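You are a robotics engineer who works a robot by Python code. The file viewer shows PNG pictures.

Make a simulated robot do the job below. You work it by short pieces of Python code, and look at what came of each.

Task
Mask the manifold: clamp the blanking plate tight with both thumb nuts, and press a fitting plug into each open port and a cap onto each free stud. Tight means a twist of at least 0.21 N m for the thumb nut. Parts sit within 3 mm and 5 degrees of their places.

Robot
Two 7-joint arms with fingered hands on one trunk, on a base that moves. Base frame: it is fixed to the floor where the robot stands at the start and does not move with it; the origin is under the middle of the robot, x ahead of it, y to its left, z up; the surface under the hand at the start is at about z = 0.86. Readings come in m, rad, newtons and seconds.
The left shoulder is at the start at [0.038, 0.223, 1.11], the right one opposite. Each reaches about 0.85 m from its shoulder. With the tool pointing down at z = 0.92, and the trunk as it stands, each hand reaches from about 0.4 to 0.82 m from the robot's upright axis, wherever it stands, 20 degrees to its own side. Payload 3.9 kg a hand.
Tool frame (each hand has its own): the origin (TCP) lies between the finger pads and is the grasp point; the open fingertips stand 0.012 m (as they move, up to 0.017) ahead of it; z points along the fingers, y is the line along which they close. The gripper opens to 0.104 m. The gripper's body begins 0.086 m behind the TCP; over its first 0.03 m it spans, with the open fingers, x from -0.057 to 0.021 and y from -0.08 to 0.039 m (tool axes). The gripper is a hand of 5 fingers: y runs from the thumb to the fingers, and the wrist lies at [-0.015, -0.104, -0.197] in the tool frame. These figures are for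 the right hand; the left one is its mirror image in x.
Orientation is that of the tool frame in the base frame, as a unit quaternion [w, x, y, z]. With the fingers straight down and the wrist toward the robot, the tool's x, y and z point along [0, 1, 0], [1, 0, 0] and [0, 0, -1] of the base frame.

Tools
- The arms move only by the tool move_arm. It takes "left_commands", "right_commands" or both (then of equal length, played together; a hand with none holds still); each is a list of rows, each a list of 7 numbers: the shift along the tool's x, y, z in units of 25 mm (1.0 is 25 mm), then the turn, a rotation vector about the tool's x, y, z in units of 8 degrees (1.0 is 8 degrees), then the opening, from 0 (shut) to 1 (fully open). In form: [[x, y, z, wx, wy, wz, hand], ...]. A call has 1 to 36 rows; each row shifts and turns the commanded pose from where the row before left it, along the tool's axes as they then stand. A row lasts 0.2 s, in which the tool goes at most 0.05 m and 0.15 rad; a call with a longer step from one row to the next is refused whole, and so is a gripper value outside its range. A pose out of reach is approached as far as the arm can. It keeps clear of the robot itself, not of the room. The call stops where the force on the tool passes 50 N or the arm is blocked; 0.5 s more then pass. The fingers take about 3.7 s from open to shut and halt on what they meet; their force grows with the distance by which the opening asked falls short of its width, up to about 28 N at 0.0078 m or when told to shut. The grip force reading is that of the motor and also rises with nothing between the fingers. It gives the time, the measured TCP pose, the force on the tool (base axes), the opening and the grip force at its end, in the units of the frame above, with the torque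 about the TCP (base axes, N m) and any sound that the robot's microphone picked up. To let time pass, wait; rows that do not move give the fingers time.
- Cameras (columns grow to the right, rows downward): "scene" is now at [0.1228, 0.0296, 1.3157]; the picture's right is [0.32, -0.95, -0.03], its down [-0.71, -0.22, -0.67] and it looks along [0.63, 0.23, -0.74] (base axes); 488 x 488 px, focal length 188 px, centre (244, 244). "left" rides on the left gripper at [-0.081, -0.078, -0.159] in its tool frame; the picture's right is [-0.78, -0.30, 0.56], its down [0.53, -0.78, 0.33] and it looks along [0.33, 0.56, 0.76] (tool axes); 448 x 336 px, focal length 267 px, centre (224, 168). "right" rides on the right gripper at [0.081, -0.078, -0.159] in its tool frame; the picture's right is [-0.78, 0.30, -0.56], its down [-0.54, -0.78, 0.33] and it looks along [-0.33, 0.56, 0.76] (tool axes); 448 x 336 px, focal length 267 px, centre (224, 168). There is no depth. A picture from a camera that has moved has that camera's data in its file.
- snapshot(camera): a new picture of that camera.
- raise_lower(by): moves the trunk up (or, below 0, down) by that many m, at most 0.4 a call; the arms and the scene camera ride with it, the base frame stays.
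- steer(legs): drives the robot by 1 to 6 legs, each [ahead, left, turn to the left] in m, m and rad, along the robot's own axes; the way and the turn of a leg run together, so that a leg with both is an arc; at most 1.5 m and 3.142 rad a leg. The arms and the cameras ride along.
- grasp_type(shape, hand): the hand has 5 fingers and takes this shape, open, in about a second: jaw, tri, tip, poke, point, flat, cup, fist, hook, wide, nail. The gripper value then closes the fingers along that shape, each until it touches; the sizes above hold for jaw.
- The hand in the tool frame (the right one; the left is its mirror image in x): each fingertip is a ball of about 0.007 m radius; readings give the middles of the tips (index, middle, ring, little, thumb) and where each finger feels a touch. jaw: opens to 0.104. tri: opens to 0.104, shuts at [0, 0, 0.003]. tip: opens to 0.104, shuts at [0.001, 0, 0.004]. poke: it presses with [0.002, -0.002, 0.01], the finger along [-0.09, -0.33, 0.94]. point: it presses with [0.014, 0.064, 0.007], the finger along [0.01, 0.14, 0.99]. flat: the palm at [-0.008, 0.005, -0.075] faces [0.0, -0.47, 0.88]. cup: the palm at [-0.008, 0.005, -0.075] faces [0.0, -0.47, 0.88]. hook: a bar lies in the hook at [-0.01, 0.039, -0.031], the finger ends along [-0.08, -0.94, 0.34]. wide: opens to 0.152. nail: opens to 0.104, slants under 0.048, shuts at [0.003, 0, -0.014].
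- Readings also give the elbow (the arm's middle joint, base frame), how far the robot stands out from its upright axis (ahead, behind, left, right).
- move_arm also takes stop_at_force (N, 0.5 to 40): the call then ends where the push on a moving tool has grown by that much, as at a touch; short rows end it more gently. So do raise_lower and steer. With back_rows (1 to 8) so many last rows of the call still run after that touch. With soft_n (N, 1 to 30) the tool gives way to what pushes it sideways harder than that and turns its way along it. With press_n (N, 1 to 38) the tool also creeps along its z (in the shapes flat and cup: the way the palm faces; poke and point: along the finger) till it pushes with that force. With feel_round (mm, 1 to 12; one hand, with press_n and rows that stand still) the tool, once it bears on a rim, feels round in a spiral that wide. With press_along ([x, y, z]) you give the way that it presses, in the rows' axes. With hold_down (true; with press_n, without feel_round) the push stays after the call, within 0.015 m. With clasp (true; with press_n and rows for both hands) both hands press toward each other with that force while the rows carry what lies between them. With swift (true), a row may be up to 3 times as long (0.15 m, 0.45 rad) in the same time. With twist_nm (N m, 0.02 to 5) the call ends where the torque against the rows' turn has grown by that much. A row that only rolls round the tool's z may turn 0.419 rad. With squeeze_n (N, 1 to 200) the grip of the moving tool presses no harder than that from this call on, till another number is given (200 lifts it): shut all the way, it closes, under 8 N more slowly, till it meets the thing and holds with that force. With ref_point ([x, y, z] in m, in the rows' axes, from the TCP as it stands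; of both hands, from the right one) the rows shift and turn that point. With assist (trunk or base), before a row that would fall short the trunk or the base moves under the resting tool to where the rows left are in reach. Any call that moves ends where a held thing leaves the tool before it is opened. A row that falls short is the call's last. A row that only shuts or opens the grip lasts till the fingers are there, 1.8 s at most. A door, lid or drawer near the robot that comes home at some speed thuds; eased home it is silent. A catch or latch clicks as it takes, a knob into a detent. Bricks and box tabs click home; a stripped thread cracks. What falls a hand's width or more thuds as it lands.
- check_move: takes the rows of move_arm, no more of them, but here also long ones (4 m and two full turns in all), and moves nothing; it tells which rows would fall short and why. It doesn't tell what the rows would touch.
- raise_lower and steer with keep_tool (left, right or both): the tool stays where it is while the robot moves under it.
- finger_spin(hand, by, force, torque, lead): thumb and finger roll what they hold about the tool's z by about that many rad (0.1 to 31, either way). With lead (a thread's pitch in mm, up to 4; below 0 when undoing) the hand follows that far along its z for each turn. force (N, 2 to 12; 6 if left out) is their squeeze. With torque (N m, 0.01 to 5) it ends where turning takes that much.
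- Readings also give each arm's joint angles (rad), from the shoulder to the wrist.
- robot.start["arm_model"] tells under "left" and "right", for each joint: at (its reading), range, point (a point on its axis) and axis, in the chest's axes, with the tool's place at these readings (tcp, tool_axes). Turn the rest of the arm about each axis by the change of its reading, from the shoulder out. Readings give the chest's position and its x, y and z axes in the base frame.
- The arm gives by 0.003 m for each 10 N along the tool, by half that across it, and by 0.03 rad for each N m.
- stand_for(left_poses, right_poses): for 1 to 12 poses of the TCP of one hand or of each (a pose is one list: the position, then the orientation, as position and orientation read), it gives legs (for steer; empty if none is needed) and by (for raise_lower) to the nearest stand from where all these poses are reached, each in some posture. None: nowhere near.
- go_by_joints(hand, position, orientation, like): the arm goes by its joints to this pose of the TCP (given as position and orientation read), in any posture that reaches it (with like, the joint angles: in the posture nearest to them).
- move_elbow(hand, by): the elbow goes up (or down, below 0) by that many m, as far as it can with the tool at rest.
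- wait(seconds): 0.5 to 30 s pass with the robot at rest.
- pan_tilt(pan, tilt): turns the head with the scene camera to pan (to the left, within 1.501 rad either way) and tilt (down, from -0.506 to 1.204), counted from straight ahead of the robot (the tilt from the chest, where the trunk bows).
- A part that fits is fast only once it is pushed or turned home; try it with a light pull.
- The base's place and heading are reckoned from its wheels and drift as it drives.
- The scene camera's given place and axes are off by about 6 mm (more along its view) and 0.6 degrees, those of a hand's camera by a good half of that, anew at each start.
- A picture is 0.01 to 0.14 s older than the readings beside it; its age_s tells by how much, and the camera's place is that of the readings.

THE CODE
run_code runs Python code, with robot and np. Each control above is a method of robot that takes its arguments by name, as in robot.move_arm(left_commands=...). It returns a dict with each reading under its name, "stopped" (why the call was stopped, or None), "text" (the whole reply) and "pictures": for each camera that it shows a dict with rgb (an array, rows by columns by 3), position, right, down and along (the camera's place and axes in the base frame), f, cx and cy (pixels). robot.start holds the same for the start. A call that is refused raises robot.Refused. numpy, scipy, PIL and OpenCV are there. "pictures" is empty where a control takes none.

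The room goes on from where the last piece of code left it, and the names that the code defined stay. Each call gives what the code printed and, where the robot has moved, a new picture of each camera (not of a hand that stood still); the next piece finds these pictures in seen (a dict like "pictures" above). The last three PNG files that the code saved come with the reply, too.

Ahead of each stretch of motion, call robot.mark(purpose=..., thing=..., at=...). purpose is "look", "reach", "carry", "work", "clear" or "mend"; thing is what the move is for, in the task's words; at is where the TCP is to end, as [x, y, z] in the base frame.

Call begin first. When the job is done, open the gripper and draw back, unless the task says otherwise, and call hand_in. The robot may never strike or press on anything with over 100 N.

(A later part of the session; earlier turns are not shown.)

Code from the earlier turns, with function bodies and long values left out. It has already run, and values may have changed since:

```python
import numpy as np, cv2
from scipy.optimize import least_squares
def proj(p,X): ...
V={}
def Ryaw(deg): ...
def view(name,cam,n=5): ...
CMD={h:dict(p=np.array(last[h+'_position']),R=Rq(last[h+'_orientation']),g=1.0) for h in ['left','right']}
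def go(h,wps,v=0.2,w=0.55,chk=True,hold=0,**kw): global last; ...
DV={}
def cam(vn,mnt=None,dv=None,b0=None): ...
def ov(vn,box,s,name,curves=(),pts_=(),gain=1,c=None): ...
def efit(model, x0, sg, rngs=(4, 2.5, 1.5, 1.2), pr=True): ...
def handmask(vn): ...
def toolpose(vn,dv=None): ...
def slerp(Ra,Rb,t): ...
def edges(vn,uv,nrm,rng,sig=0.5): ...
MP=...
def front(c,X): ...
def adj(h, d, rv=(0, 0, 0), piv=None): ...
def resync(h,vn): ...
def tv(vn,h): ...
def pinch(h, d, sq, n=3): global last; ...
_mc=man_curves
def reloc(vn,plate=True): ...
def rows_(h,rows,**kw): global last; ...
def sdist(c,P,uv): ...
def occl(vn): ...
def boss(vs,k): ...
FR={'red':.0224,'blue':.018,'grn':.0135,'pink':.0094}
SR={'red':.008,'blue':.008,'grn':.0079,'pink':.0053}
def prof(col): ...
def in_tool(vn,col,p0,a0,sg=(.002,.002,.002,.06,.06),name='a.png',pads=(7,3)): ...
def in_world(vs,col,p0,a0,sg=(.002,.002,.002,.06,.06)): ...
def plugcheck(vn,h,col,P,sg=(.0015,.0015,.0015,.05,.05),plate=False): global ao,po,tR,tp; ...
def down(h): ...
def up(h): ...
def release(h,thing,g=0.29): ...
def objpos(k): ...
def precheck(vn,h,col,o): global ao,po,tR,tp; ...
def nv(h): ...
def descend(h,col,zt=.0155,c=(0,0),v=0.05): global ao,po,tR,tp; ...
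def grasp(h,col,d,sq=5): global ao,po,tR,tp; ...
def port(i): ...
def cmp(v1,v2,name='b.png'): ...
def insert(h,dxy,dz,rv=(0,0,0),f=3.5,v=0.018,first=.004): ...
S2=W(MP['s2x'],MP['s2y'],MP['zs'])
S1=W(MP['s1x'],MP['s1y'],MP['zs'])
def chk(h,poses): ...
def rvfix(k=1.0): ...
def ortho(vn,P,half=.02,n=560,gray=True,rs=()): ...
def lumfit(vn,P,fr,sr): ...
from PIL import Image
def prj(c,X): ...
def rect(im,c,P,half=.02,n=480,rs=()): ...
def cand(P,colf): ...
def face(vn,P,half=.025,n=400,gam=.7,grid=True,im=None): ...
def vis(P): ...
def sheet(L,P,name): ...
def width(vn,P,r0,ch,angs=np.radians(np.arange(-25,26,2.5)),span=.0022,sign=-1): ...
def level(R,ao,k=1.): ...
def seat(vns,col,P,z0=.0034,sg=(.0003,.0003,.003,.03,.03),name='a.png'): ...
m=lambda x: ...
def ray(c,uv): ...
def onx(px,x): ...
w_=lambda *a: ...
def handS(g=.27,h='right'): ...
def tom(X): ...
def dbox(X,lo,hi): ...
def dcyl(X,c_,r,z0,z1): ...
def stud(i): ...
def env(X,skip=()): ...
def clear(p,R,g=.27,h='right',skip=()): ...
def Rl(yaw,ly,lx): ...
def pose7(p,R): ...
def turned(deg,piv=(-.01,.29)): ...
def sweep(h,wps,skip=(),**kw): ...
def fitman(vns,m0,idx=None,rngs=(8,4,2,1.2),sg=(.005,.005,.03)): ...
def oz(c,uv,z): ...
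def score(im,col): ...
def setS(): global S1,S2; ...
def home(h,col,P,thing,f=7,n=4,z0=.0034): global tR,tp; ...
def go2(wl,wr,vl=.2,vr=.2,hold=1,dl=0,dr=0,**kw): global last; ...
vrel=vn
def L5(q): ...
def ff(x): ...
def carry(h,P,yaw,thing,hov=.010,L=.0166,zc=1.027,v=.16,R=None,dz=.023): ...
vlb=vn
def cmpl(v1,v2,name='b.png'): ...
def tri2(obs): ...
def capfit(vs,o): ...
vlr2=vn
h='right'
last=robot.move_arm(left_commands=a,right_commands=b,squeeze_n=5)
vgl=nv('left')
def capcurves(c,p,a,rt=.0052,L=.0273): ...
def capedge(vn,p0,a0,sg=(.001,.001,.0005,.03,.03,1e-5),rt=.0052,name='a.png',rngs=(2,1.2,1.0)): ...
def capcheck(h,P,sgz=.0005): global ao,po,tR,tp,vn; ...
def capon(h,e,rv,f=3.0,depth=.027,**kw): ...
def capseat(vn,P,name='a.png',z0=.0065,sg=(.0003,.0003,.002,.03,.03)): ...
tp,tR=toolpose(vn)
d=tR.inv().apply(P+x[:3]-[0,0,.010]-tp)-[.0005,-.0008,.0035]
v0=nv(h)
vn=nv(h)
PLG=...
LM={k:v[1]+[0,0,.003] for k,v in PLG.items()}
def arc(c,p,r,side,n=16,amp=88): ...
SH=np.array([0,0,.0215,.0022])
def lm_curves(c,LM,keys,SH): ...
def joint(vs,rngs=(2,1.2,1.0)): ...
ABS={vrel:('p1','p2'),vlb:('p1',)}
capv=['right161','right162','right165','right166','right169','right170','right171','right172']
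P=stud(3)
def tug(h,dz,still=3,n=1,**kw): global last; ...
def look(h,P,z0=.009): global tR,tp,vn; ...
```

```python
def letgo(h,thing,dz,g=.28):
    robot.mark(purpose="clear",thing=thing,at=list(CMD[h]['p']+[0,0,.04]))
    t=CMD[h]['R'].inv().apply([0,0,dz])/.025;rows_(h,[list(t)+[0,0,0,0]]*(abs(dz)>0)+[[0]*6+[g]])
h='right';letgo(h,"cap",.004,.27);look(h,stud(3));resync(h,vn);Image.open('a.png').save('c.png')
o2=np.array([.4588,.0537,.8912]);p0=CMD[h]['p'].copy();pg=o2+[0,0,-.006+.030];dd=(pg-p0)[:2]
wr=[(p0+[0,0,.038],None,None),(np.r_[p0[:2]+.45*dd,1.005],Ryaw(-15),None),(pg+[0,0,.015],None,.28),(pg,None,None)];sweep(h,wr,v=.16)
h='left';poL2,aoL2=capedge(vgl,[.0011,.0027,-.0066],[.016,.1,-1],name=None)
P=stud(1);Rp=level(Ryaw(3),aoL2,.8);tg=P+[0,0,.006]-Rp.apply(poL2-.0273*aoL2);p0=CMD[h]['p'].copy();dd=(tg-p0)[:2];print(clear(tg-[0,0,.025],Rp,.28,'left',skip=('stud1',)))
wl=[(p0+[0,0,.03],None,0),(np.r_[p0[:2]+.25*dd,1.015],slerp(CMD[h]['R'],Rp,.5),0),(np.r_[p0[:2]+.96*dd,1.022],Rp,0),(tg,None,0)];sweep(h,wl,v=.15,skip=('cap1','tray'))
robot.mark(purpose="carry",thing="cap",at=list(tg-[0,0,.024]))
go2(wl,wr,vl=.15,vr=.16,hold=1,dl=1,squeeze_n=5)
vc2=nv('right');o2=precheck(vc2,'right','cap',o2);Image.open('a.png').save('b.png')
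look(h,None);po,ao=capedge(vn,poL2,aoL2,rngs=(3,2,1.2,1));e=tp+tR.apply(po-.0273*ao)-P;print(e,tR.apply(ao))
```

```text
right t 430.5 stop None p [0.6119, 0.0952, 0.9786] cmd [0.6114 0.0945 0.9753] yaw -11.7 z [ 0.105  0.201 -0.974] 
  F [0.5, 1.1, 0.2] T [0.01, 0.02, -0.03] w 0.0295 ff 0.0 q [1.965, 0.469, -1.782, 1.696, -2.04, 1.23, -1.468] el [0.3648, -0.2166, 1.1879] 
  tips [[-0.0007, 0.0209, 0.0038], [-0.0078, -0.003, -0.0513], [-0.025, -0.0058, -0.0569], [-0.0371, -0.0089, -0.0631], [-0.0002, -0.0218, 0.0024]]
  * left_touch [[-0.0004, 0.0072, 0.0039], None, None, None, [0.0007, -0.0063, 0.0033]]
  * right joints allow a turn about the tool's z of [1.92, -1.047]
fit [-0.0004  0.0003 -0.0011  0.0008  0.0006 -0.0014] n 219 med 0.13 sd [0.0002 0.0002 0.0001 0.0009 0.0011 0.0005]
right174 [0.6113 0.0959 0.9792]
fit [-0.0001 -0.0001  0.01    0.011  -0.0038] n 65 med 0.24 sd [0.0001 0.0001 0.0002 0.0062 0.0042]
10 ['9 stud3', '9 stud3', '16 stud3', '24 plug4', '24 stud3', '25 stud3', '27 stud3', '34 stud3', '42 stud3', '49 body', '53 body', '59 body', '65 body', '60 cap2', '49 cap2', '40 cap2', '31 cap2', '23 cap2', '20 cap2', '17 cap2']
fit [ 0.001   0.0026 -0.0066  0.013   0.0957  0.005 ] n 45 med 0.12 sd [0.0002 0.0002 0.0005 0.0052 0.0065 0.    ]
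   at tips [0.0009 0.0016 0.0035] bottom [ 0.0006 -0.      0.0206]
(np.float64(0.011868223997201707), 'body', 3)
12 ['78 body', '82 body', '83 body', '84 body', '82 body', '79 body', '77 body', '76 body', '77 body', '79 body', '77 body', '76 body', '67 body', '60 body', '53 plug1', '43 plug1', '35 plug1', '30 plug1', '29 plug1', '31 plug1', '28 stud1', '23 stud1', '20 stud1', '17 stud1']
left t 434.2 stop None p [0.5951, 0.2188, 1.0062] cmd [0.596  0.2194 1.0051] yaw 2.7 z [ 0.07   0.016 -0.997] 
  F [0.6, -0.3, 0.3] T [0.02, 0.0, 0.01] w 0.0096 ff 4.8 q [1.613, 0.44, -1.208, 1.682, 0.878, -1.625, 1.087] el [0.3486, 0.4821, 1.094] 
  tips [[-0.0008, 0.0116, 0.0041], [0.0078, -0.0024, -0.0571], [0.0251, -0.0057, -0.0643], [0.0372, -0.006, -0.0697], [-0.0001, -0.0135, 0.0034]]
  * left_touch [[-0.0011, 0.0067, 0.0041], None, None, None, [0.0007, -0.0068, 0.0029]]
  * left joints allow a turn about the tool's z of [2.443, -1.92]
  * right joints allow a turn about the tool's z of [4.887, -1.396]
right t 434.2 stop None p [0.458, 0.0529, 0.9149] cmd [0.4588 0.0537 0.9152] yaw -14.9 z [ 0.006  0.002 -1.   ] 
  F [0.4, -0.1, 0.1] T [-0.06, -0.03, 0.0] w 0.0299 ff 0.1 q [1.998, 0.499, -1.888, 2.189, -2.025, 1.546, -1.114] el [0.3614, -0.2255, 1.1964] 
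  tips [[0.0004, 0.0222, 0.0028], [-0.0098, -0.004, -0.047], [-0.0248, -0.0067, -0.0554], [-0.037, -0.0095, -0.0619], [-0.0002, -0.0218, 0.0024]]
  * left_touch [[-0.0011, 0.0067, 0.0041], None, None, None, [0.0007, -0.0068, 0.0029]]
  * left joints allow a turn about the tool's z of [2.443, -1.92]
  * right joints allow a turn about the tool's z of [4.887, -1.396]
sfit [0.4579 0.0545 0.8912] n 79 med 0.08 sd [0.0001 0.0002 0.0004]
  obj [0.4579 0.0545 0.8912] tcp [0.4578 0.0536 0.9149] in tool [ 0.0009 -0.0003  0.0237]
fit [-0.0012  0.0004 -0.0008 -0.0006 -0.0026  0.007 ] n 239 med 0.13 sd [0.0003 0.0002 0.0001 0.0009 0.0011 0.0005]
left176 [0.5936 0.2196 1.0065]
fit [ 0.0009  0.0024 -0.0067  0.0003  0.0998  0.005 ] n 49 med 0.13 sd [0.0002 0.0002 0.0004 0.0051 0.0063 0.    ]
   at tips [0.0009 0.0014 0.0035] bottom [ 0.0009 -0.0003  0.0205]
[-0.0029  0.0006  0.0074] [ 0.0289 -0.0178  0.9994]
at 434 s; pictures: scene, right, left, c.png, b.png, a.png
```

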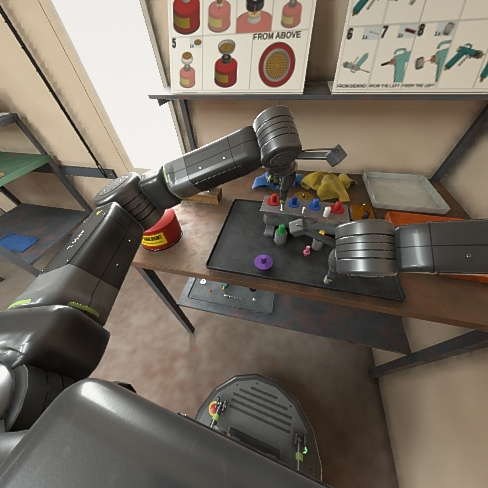

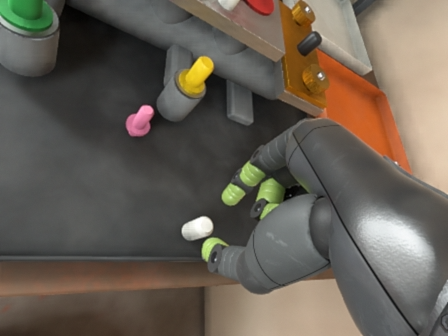

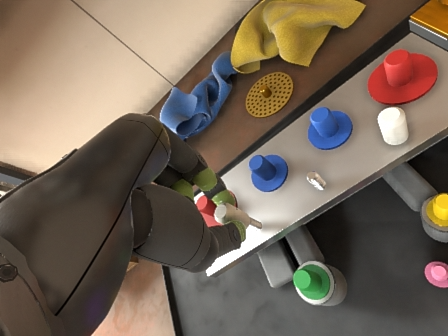

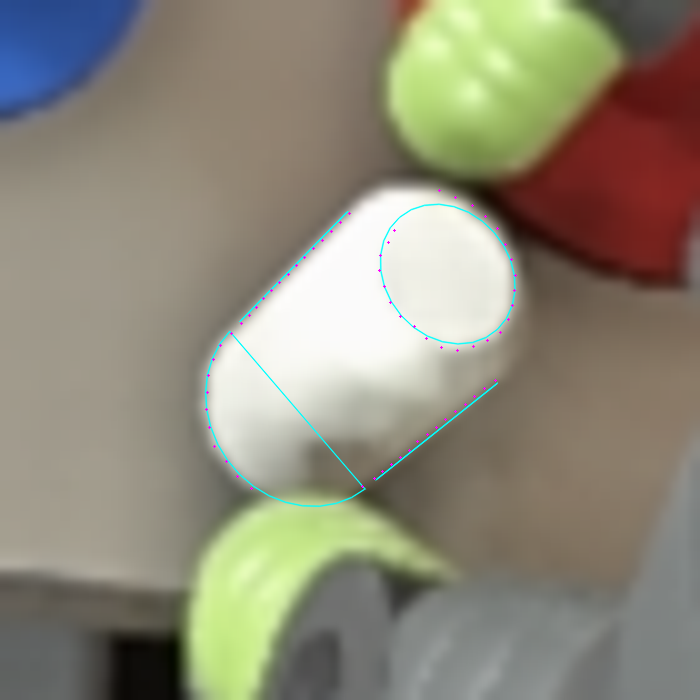

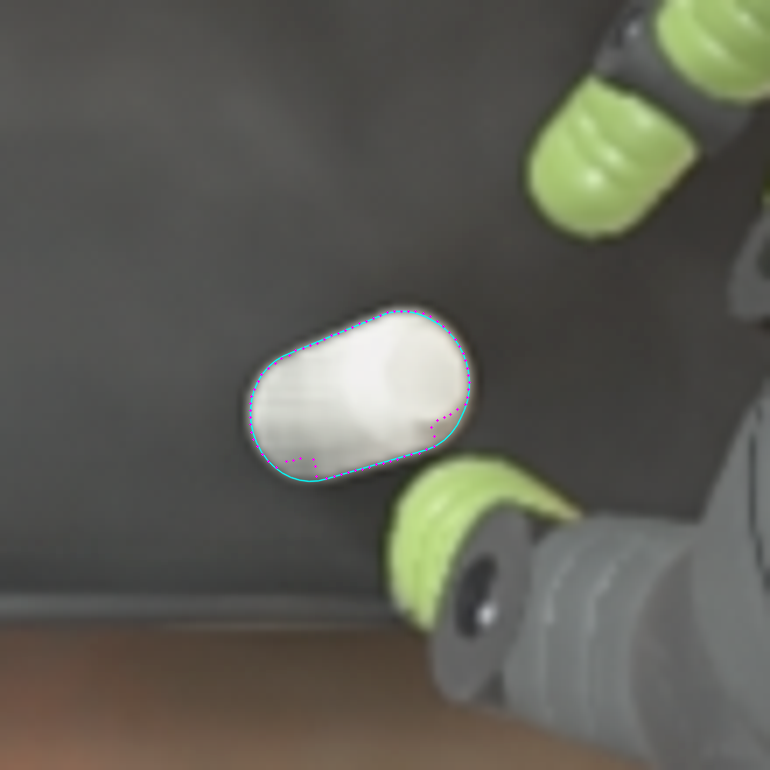

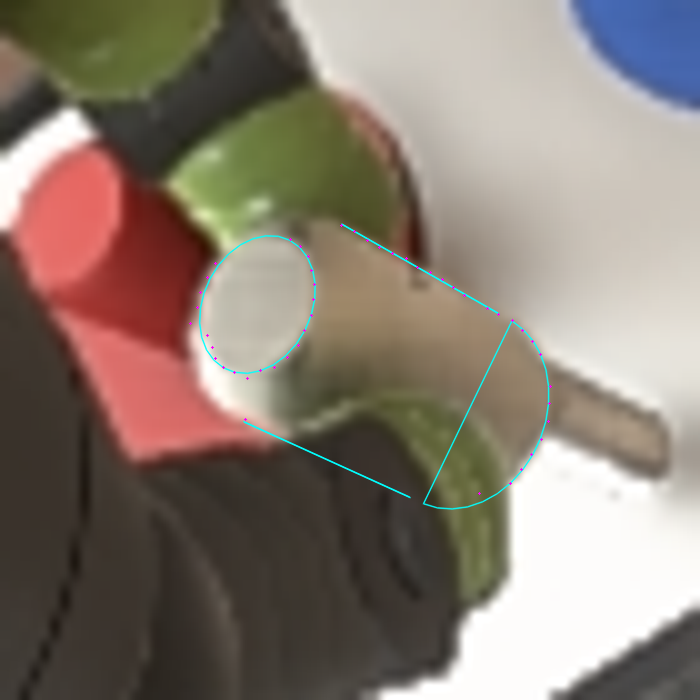

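```python
print('cap on stud 3 from the left');capseat(vn,stud(3),name='b.png',z0=.0095,sg=(.0001,.0001,.003,.03,.03))
ov(vc2,(180,0,340,120),8,'c.png',curves=capcurves(cam(vc2),stud(3)+[0,0,.0099],[0,0,1])[1:3],gain=1.2)
robot.mark(purpose="work",thing="cap",at=list(CMD[h]['p']-[e[0],e[1],.025]))
piv=CMD[h]['p']+tR.apply(po-.0273*ao);p,R=adj(h,np.array([-e[0],-e[1],-(e[2]-.0025)]),rvfix(.5),piv)
go(h,[(p,R,0)],v=.02,w=.15,hold=1)
look(h,None);po,ao=capedge(vn,po,ao);e=tp+tR.apply(po-.0273*ao)-P;print(e,tR.apply(ao))
```

```text
cap on stud 3 from the left
fit [-0.     -0.0002  0.01    0.017  -0.0018] n 71 med 0.37 sd [0.0001 0.0001 0.0002 0.0053 0.0036]
left t 435.1 stop None p [0.5994, 0.2204, 1.0008] cmd [0.5986 0.219  1.0001] yaw 2.7 z [ 0.083  0.009 -0.996] 
  F [-0.1, -0.5, 0.5] T [-0.02, -0.02, 0.02] w 0.0096 ff 5.0 q [1.599, 0.445, -1.211, 1.686, 0.859, -1.604, 1.093] el [0.3432, 0.4824, 1.0924] 
  tips [[-0.0008, 0.0116, 0.0041], [0.0078, -0.0024, -0.0571], [0.0251, -0.0057, -0.0643], [0.0372, -0.006, -0.0697], [-0.0001, -0.0135, 0.0034]]
  * left_touch [[0.0002, 0.0064, 0.0038], None, None, None, [0.0012, -0.0068, 0.0028]]
  * left joints allow a turn about the tool's z of [2.443, -1.92]
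fit [-0.0003 -0.     -0.0007 -0.0004 -0.0018  0.0065] n 240 med 0.13 sd [0.0002 0.0002 0.0001 0.0009 0.0011 0.0005]
left177 [0.5972 0.2202 1.0014]
fit [ 0.0009  0.0024 -0.0067 -0.0008  0.099   0.005 ] n 48 med 0.13 sd [0.0002 0.0002 0.0004 0.0052 0.0066 0.    ]
   at tips [0.0009 0.0014 0.0035] bottom [ 0.0009 -0.0003  0.0205]
[0.001  0.001  0.0024] [ 0.015  -0.0109  0.9998]
at 435 s; pictures: scene, left, b.png, c.png, a.png
```

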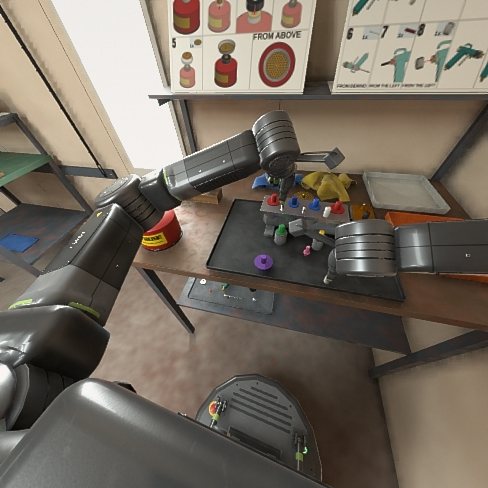

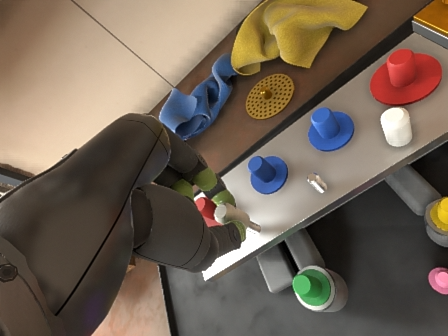

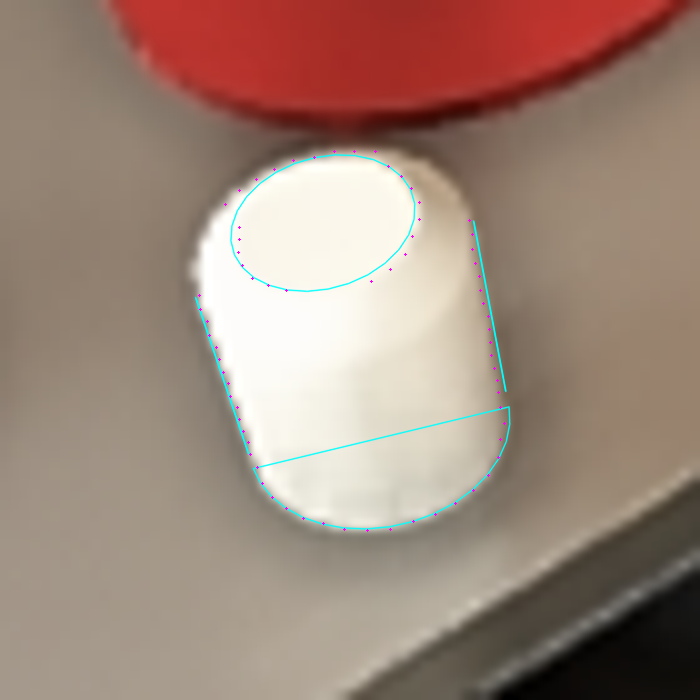

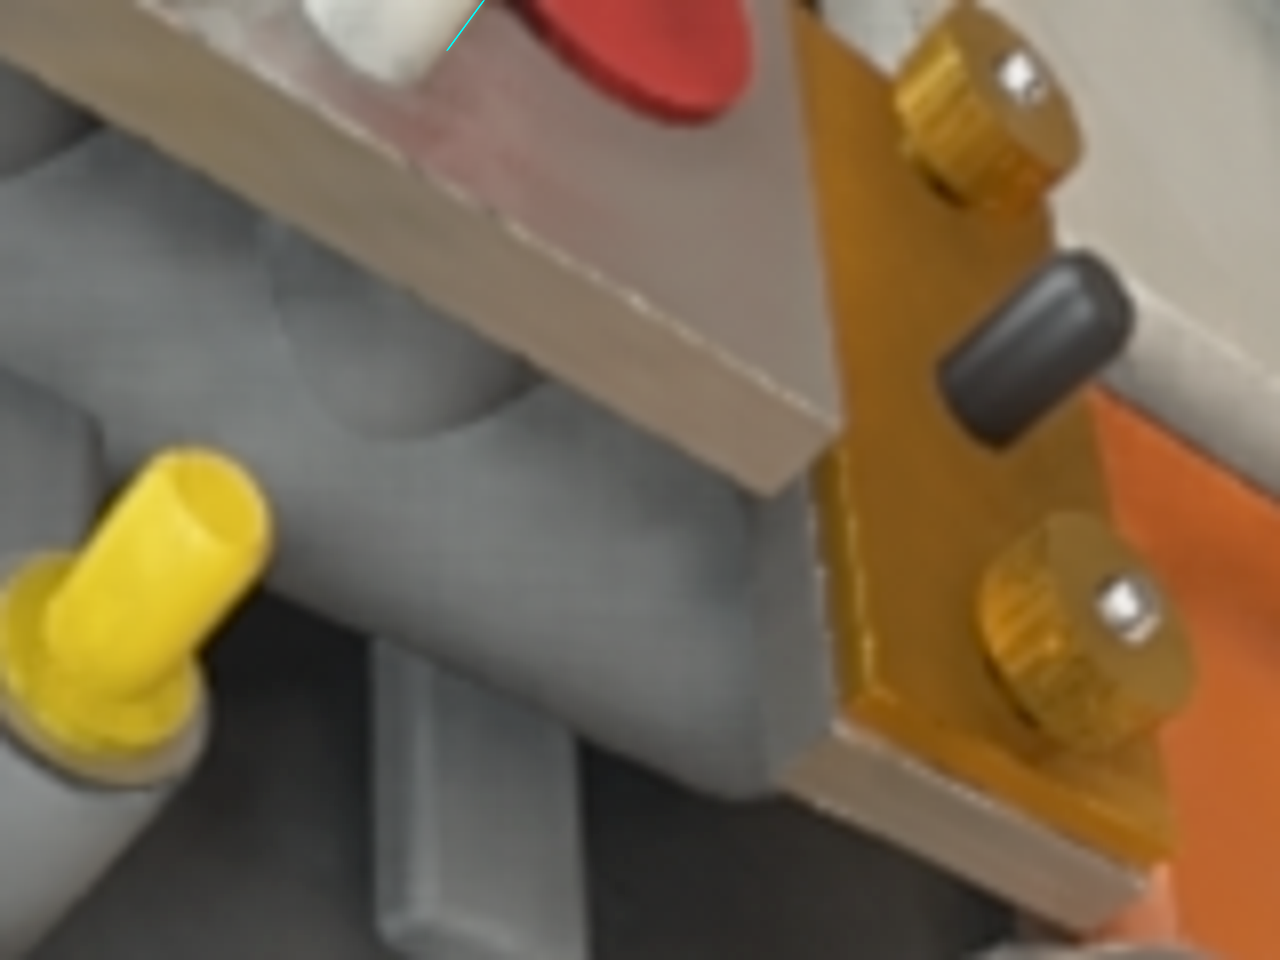

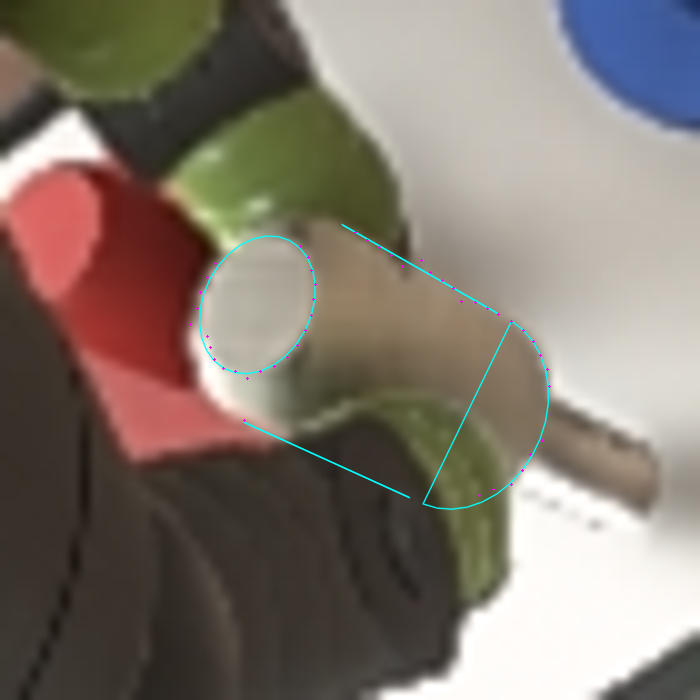

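```python
capon(h,e*[.8,.8,1],(0,0,0),f=3.5,squeeze_n=6)
look(h,None);po,ao=capedge(vn,po,ao,rngs=(3,2,1.2,1));e=tp+tR.apply(po-.0273*ao)-P;print(e,tR.apply(ao))
if e[2]<-.012: capseat(vn,P,z0=e[2]+.0273,sg=(.0001,.0001,.003,.03,.03))
```

```text
left t 437.6 stop stopped in row 10 (left hand): the force on the tool changed by as much as was asked; the commanded pose now lies on the row's line, as far along as the tool got p [0.5975, 0.2205, 0.9782] cmd [0.5979 0.2182 0.9707] yaw 2.7 z [ 0.083  0.009 -0.996] 
  F [-0.4, 0.4, 0.9] T [-0.01, -0.02, -0.03] w 0.0098 ff 5.3 q [1.555, 0.452, -1.225, 1.702, 0.82, -1.58, 1.11] el [0.3456, 0.4863, 1.0801] 
  tips [[-0.0023, 0.0112, 0.0041], [0.007, -0.0025, -0.0577], [0.0249, -0.0051, -0.0643], [0.0369, -0.0045, -0.07], [-0.0001, -0.0135, 0.0034]]
  * left_touch [[-0.002, 0.006, 0.0032], None, None, None, [0.0006, -0.0074, 0.0038]]
  * left joints allow a turn about the tool's z of [2.443, -2.094]
  * stopped in row 10 (left hand) the force on the tool changed by as much as was asked; the commanded pose now lies on the row's line, as far along as the tool got
fit [-0.0012 -0.0003 -0.0001 -0.0007 -0.0035  0.0066] n 240 med 0.15 sd [0.0002 0.0002 0.0001 0.0008 0.0011 0.0005]
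left178 [0.5967 0.2194 0.9792]
fit [ 0.0009  0.0018 -0.0068  0.0051  0.0915  0.005 ] n 46 med 0.13 sd [0.0002 0.0002 0.0005 0.0051 0.0066 0.    ]
   at tips [0.0009 0.0008 0.0035] bottom [ 0.0008 -0.0007  0.0204]
[ 0.0002  0.0001 -0.0197] [ 0.0071 -0.0055  1.    ]
fit [ 0.0001 -0.0001  0.0079  0.0011 -0.0034] n 46 med 0.12 sd [0.0001 0.0001 0.0002 0.006  0.0045]
at 438 s; pictures: scene, left, a.png
```

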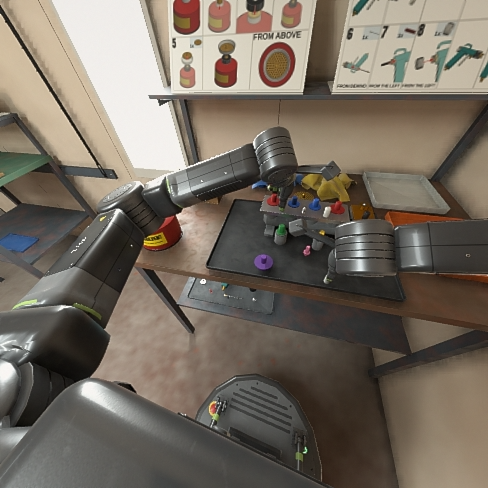

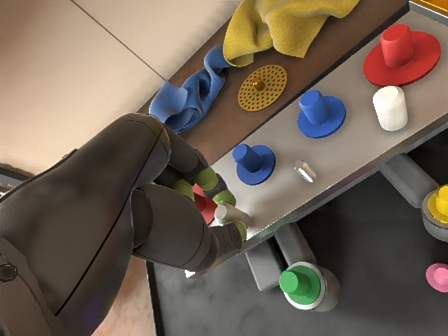

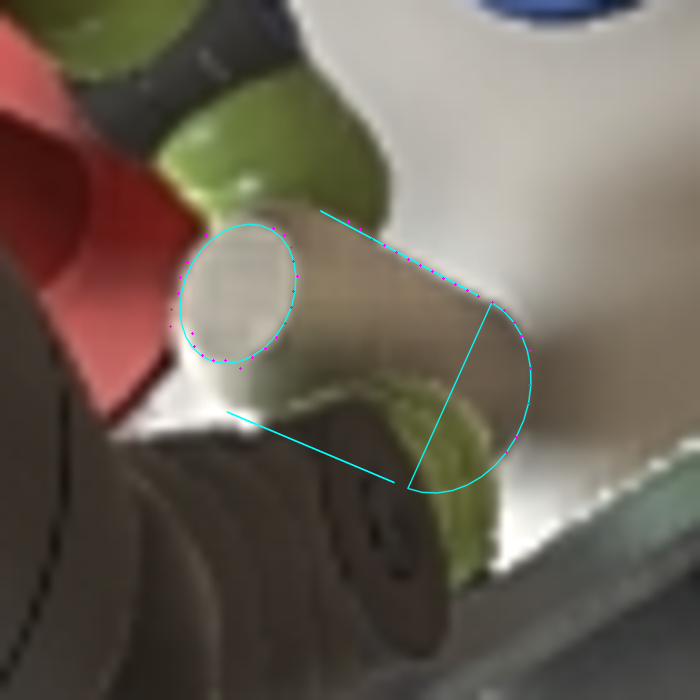

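```python
rows_(h,[[0]*7]*7,press_n=14,press_along=down(h),squeeze_n=12);look(h,P,z0=.008)
```

```text
left t 439.1 stop None p [0.5973, 0.219, 0.9731] cmd [0.5975 0.2205 0.9782] yaw 2.8 z [ 0.092  0.006 -0.996] 
  F [0.0, 1.9, 11.9] T [-0.01, -0.02, 0.03] w 0.0103 ff 11.4 q [1.543, 0.454, -1.229, 1.709, 0.806, -1.571, 1.115] el [0.3477, 0.4895, 1.074] 
  tips [[-0.001, 0.0111, 0.0045], [0.0074, -0.0016, -0.0589], [0.0258, -0.0039, -0.0655], [0.0369, -0.0045, -0.07], [0.0, -0.0117, 0.0028]]
  * left_mean force [-0.36, 1.36, 8.96]
  * left_touch [[-0.0016, 0.0069, 0.0027], None, None, None, [-0.0003, -0.0073, 0.0036]]
  * right_mean force [-0.12, 0.32, -0.19]
  * left joints allow a turn about the tool's z of [2.443, -2.094]
  * heard snap
fit [ 0.0005 -0.0001 -0.0005 -0.0004 -0.0006  0.006 ] n 235 med 0.22 sd [0.0002 0.0002 0.0001 0.0008 0.0011 0.0005]
left179 [0.5961 0.2194 0.974 ]
fit [-0.      0.      0.0074  0.0248  0.0024] n 46 med 0.12 sd [0.0001 0.0001 0.0002 0.0065 0.0046]
at 439 s; pictures: scene, left, a.png
```

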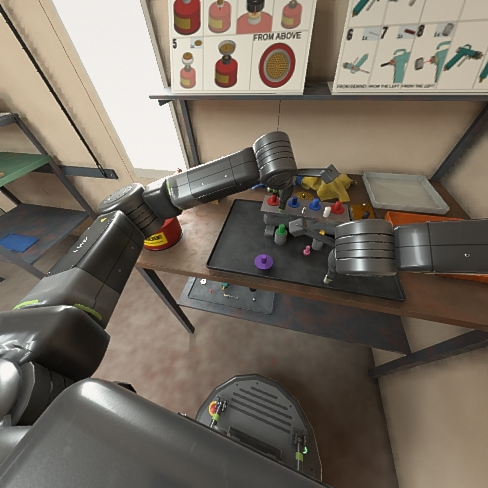

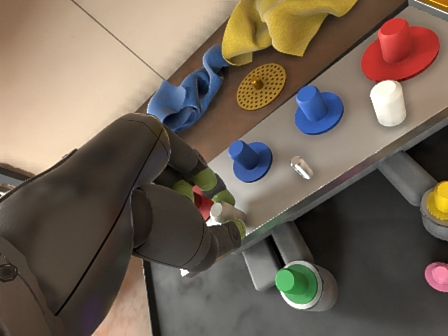

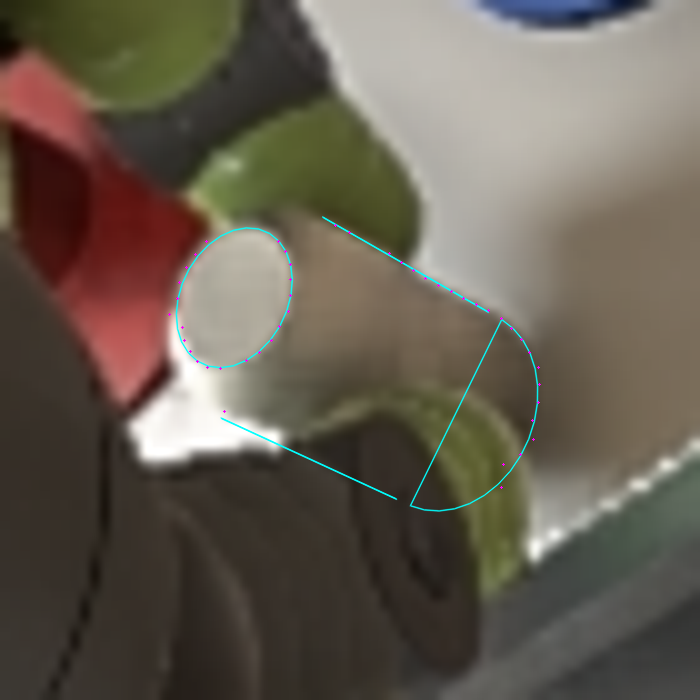

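```python
def ease(h,first):
    tug(h,first,n=2);F=last[h+'_mean force'][2]
    for i in range(3):
        if F<-1.0 or last.get('heard'): break
        tug(h,float(np.clip((F+1.7)*.00055,.0007,.004)));F=last[h+'_mean force'][2]
    return F
ease(h,.0055);look(h,P,z0=.008)
```

```text
tug 0.0055 t 440.2 p [0.5974, 0.2201, 0.9742] F [-0.6, 1.0, 4.2] mean [-0.12, 1.16, 4.89] ff 12.1 heard None None [[-0.0015, 0.007, 0.0033], None, None, None, [0.0004, -0.007, 0.0029]]
tug 0.0036245 t 441.1 p [0.5974, 0.219, 0.9766] F [0.2, 1.6, -1.1] mean [0.19, 1.36, -0.14] ff 12.1 heard None None [[-0.0002, 0.0073, 0.0026], None, None, None, [0.0004, -0.0079, 0.0036]]
tug 0.000858 t 442.0 p [0.5974, 0.219, 0.9767] F [0.3, 1.6, -1.8] mean [0.44, 1.23, -1.08] ff 12.3 heard None None [[-0.0007, 0.007, 0.0031], None, None, None, [0.0003, -0.007, 0.0028]]
fit [-0.0003 -0.0002 -0.0009 -0.0009 -0.0016  0.0063] n 238 med 0.23 sd [0.0002 0.0002 0.0001 0.0008 0.0011 0.0005]
left180 [0.5962 0.2196 0.9761]
fit [-0.      0.      0.0074  0.0263  0.0018] n 46 med 0.13 sd [0.0001 0.0001 0.0002 0.0066 0.0046]
at 442 s; pictures: scene, a.png
```

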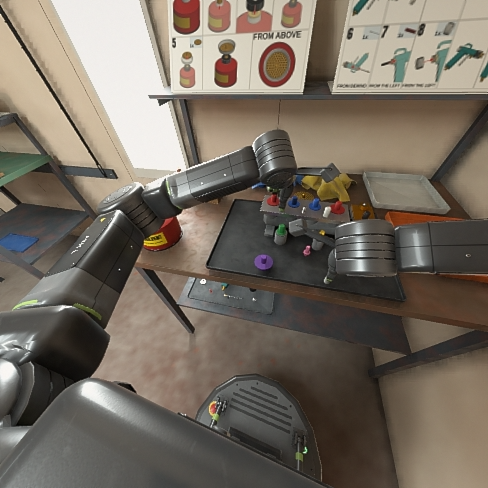

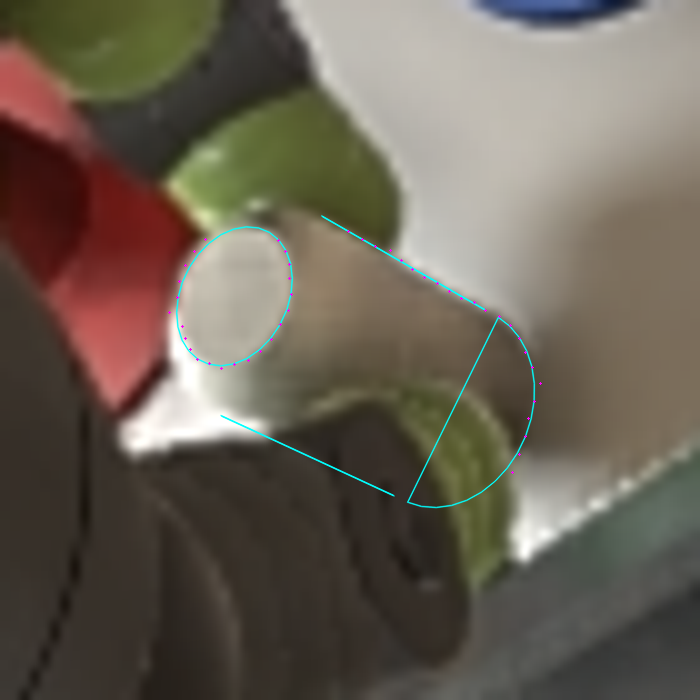

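```python
h='left';resync(h,vn);letgo(h,"cap",0,.27);look(h,P,z0=.0075);resync(h,vn);Image.open('a.png').save('c.png');vlc=vn
capseat(vn,stud(3),name=None,z0=.0095,sg=(.0001,.0001,.003,.03,.03))
p0=CMD[h]['p'].copy();wl=[(p0+[0,0,.045],None,None),(np.array([.50,.42,1.07]),Ryaw(3),None)];sweep(h,wl,v=.18)
tp,tR=toolpose(vc2);tg=o2-[0,0,.0085]-tR.apply([.0005,0,.0035]);p=CMD['right']['p']+tg-tp
robot.mark(purpose="reach",thing="last cap",at=list(tg))
go2(wl,[(p+[0,0,.014],None,None),(p,None,None)],vl=.18,vr=.04,hold=1,squeeze_n=5)
h='right';vn=nv(h);tp,tR=tv(vn,h);po,ao=capedge(vn,tR.inv().apply(o2-tp),tR.inv().apply([0,0,1]),sg=(.002,.002,.0005,.005,.005,1e-5),rngs=(3,2,1.2,1))
d=po-.0085*ao-[.0005,-.0003,.0035];print(d)
```

```text
left t 443.8 stop None p [0.5974, 0.2185, 0.9771] cmd [0.5968 0.2193 0.9764] yaw 3.0 z [ 0.09   0.008 -0.996] 
  F [-0.8, -0.5, 0.7] T [0.02, 0.02, 0.01] w 0.0274 ff 0.1 q [1.546, 0.454, -1.223, 1.712, 0.81, -1.578, 1.115] el [0.3437, 0.488, 1.0753] 
  tips [[-0.0001, 0.0218, 0.0033], [0.0087, -0.0041, -0.0501], [0.0249, -0.0053, -0.0576], [0.0369, -0.0072, -0.063], [0.0004, -0.0221, 0.0023]]
  * left_mean force [0.0, 0.3, -0.45]
  * right_mean force [0.06, 0.06, -0.07]
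  * left joints allow a turn about the tool's z of [2.443, -2.094]
fit [-0.0001 -0.0002 -0.0009 -0.0004 -0.0023  0.0062] n 233 med 0.16 sd [0.0002 0.0002 0.0001 0.0008 0.0011 0.0005]
left181 [0.5961 0.2191 0.9764]
fit [ 0.     -0.      0.0075 -0.0013 -0.0164] n 72 med 0.26 sd [0.0001 0.0001 0.0002 0.0061 0.0057]
fit [-0.     -0.0002  0.0094  0.0117 -0.0017] n 73 med 0.36 sd [0.0001 0.0001 0.0002 0.0044 0.0033]
10 ['9 stud1', '10 stud1', '16 stud1', '27 stud1', '34 plug1', '39 plug1', '43 plug1', '52 plug1', '62 plug1', '75 plug1', '83 body', '93 body', '104 body', '116 body', '129 body', '143 body', '156 body', '169 body', '173 body', '177 body']
left t 447.1 stop None p [0.5011, 0.4213, 1.0709] cmd [0.5  0.42 1.07] yaw 3.2 z [ 0.002 -0.007 -1.   ] 
  F [0.7, 0.1, -0.3] T [-0.01, -0.02, -0.02] w 0.0275 ff 0.0 q [1.599, 1.004, -0.929, 1.939, 1.234, -1.705, 0.801] el [0.2251, 0.6225, 1.105] 
  tips [[-0.0004, 0.0206, 0.0034], [0.0074, -0.004, -0.047], [0.0245, -0.0078, -0.0554], [0.0369, -0.0095, -0.0616], [0.0004, -0.0221, 0.0023]]
  * left joints allow a turn about the tool's z of [2.443, -2.443]
  * right joints allow a turn about the tool's z of [4.712, -1.396]
right t 447.1 stop None p [0.4593, 0.0544, 0.8866] cmd [0.4588 0.0541 0.8865] yaw -14.9 z [ 0.004  0.001 -1.   ] 
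  F [0.2, 0.2, -0.5] T [0.0, -0.03, 0.02] w 0.0299 ff 0.1 q [1.937, 0.48, -1.932, 2.18, -2.103, 1.529, -1.075] el [0.3683, -0.2206, 1.1795] 
  tips [[0.0004, 0.0222, 0.0028], [-0.0098, -0.004, -0.047], [-0.0248, -0.0067, -0.0554], [-0.037, -0.0095, -0.0619], [-0.0002, -0.0218, 0.0024]]
  * left joints allow a turn about the tool's z of [2.443, -2.443]
  * right joints allow a turn about the tool's z of [4.712, -1.396]
fit [-0.0018  0.0007 -0.0049 -0.0071  0.0116  0.005 ] n 66 med 0.15 sd [0.0002 0.0002 0.0004 0.0038 0.0036 0.    ]
   at tips [-0.0018  0.0007  0.0035] bottom [-0.0016  0.0004  0.0224]
[-0.0023  0.001   0.0001]
at 447 s; pictures: scene, right, left, c.png, a.png
```

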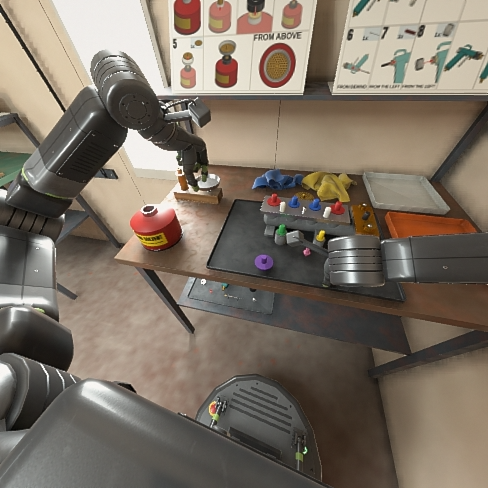

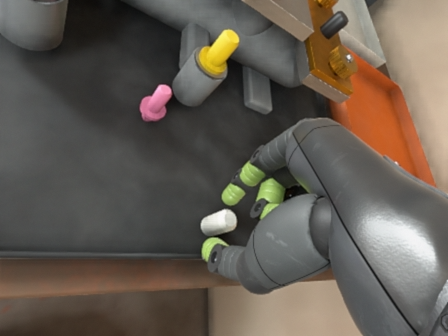

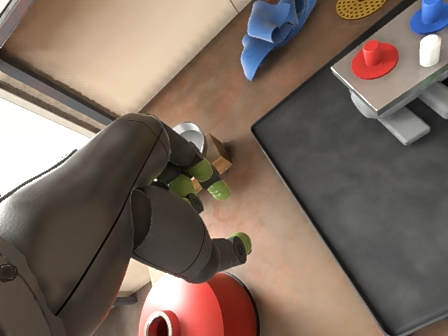

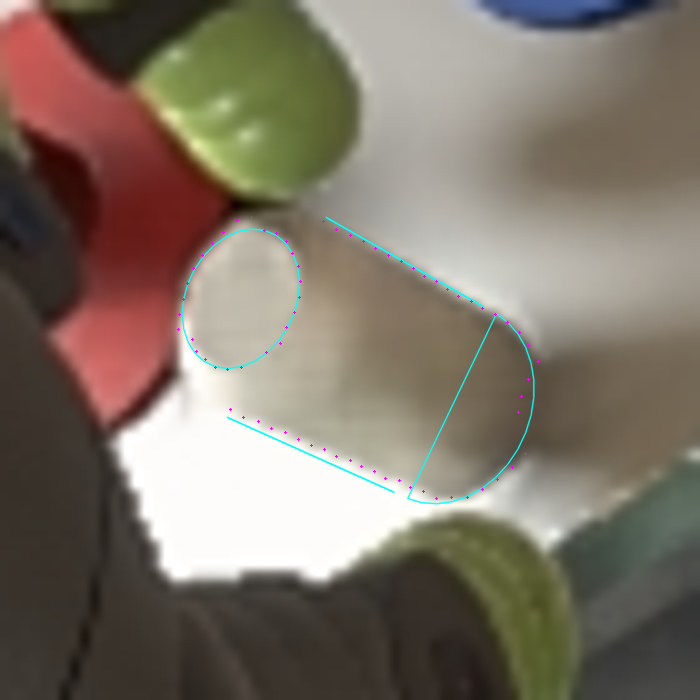

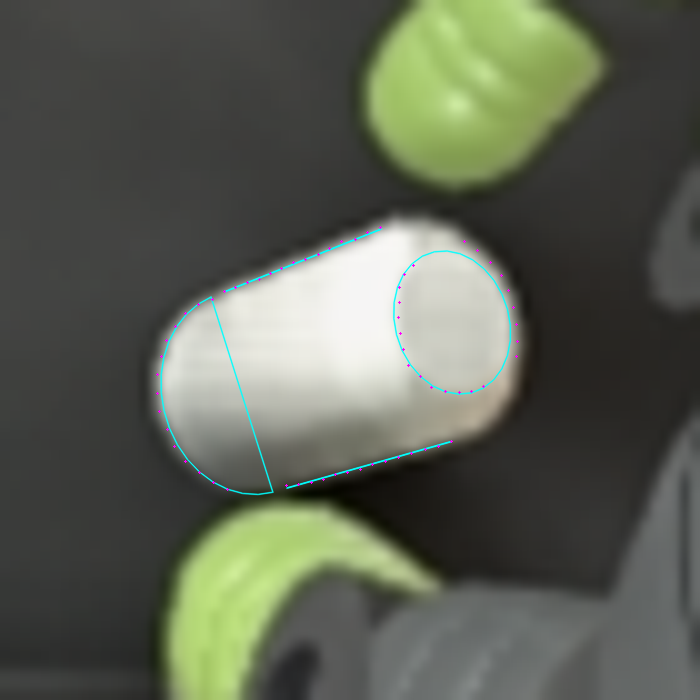

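```python
d=np.array([-.0024,.0004,0]);pinch(h,d,5)
vn=nv(h);tp,tR=tv(vn,h);po,ao=capedge(vn,po-d,ao,sg=(.0015,.0015,.0005,.05,.05,1e-5),rngs=(3,2,1.2,1))
```

```text
right t 449.9 stop None p [0.4589, 0.0512, 0.8861] cmd [0.4585 0.0517 0.8865] yaw -14.9 z [ 0.004  0.001 -1.   ] 
  F [0.0, 0.1, -0.8] T [0.0, 0.0, 0.02] w 0.0118 ff 4.6 q [1.939, 0.494, -1.936, 2.189, -2.107, 1.527, -1.079] el [0.3644, -0.2252, 1.1796] 
  tips [[0.0007, 0.0112, 0.0042], [-0.0096, -0.0025, -0.057], [-0.0246, -0.0063, -0.0628], [-0.0377, -0.0059, -0.0698], [-0.0005, -0.0146, 0.003]]
  * left_mean force [0.12, 0.06, -0.2]
  * right_mean force [0.1, -0.22, -0.09]
  * right_touch [[0.0022, 0.0062, 0.0041], None, None, None, [-0.0003, -0.0081, 0.0021]]
  * right joints allow a turn about the tool's z of [4.712, -1.396]
fit [ 0.0004  0.0001 -0.0052 -0.0209  0.0345  0.005 ] n 45 med 0.12 sd [0.0002 0.0002 0.0005 0.0051 0.0054 0.    ]
   at tips [ 0.0006 -0.0002  0.0035] bottom [ 0.001  -0.0008  0.0221]
at 450 s; pictures: scene, right, a.png
```

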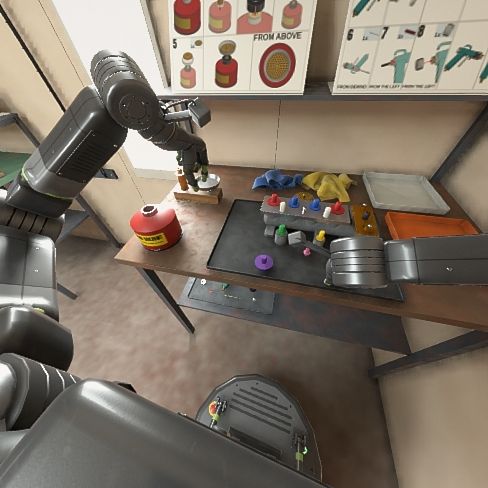

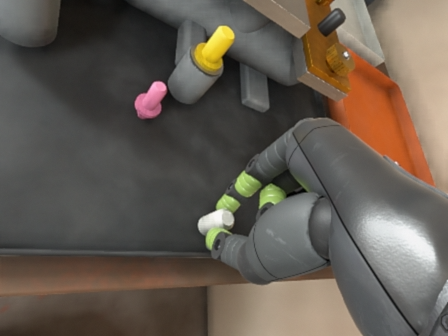

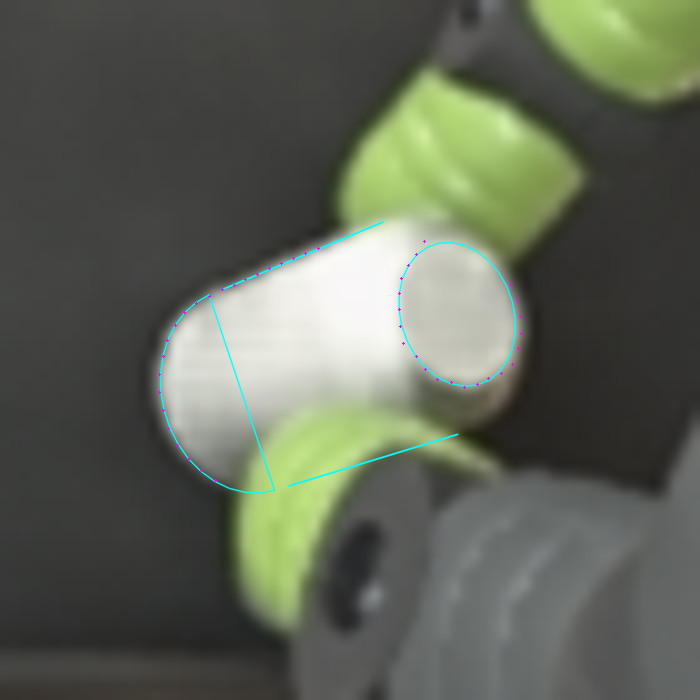

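```python
P=stud(2);Rp=level(Ryaw(-6),ao,1.);print(clear(P+[0,0,.002],Rp,.28,skip=('stud2',)))
carry(h,P,0,"last cap",hov=.005,L=.0273,zc=1.022,v=.16,R=Rp)
look(h,None);po,ao=capedge(vn,po,ao,rngs=(3,2,1.2,1));e=tp+tR.apply(po-.0273*ao)-P;print(e,tR.apply(ao))
capseat(vn,stud(1),name='b.png',z0=.0075,sg=(.0001,.0001,.003,.03,.03))
```

```text
(np.float64(0.012403589295599659), 'body', 3)
right t 452.6 stop None p [0.605, 0.1583, 1.0068] cmd [0.6044 0.158  1.0057] yaw -5.8 z [ 0.037 -0.023 -0.999] 
  F [-0.4, 0.9, 1.2] T [0.02, -0.05, 0.0] w 0.0125 ff 4.6 q [2.019, 0.182, -1.759, 1.44, -1.897, 1.4, -1.698] el [0.3829, -0.1232, 1.217] 
  tips [[0.0007, 0.0112, 0.0042], [-0.0096, -0.0025, -0.057], [-0.0256, -0.005, -0.0644], [-0.0377, -0.0059, -0.0698], [0.0012, -0.0139, 0.0023]]
  * right_touch [[0.0019, 0.0065, 0.0047], None, None, None, [-0.0003, -0.0084, 0.0024]]
  * right joints allow a turn about the tool's z of [1.222, -0.873]
fit [-0.0008  0.0008 -0.0009  0.0007 -0.0017  0.001 ] n 239 med 0.22 sd [0.0003 0.0002 0.0001 0.0009 0.0012 0.0006]
right184 [0.6034 0.1592 1.0067]
fit [ 0.0007  0.0004 -0.0054 -0.0281  0.0493  0.005 ] n 44 med 0.14 sd [0.0002 0.0002 0.0004 0.0054 0.006  0.    ]
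   at tips [ 0.0009 -0.      0.0035] bottom [ 0.0014 -0.0009  0.0218]
[-0.001   0.0018  0.0063] [ 0.0067 -0.0117  0.9999]
fit [-0.     -0.0002  0.008   0.004  -0.0077] n 59 med 0.21 sd [0.0001 0.0001 0.0003 0.0051 0.004 ]
at 453 s; pictures: scene, right, a.png, b.png
```

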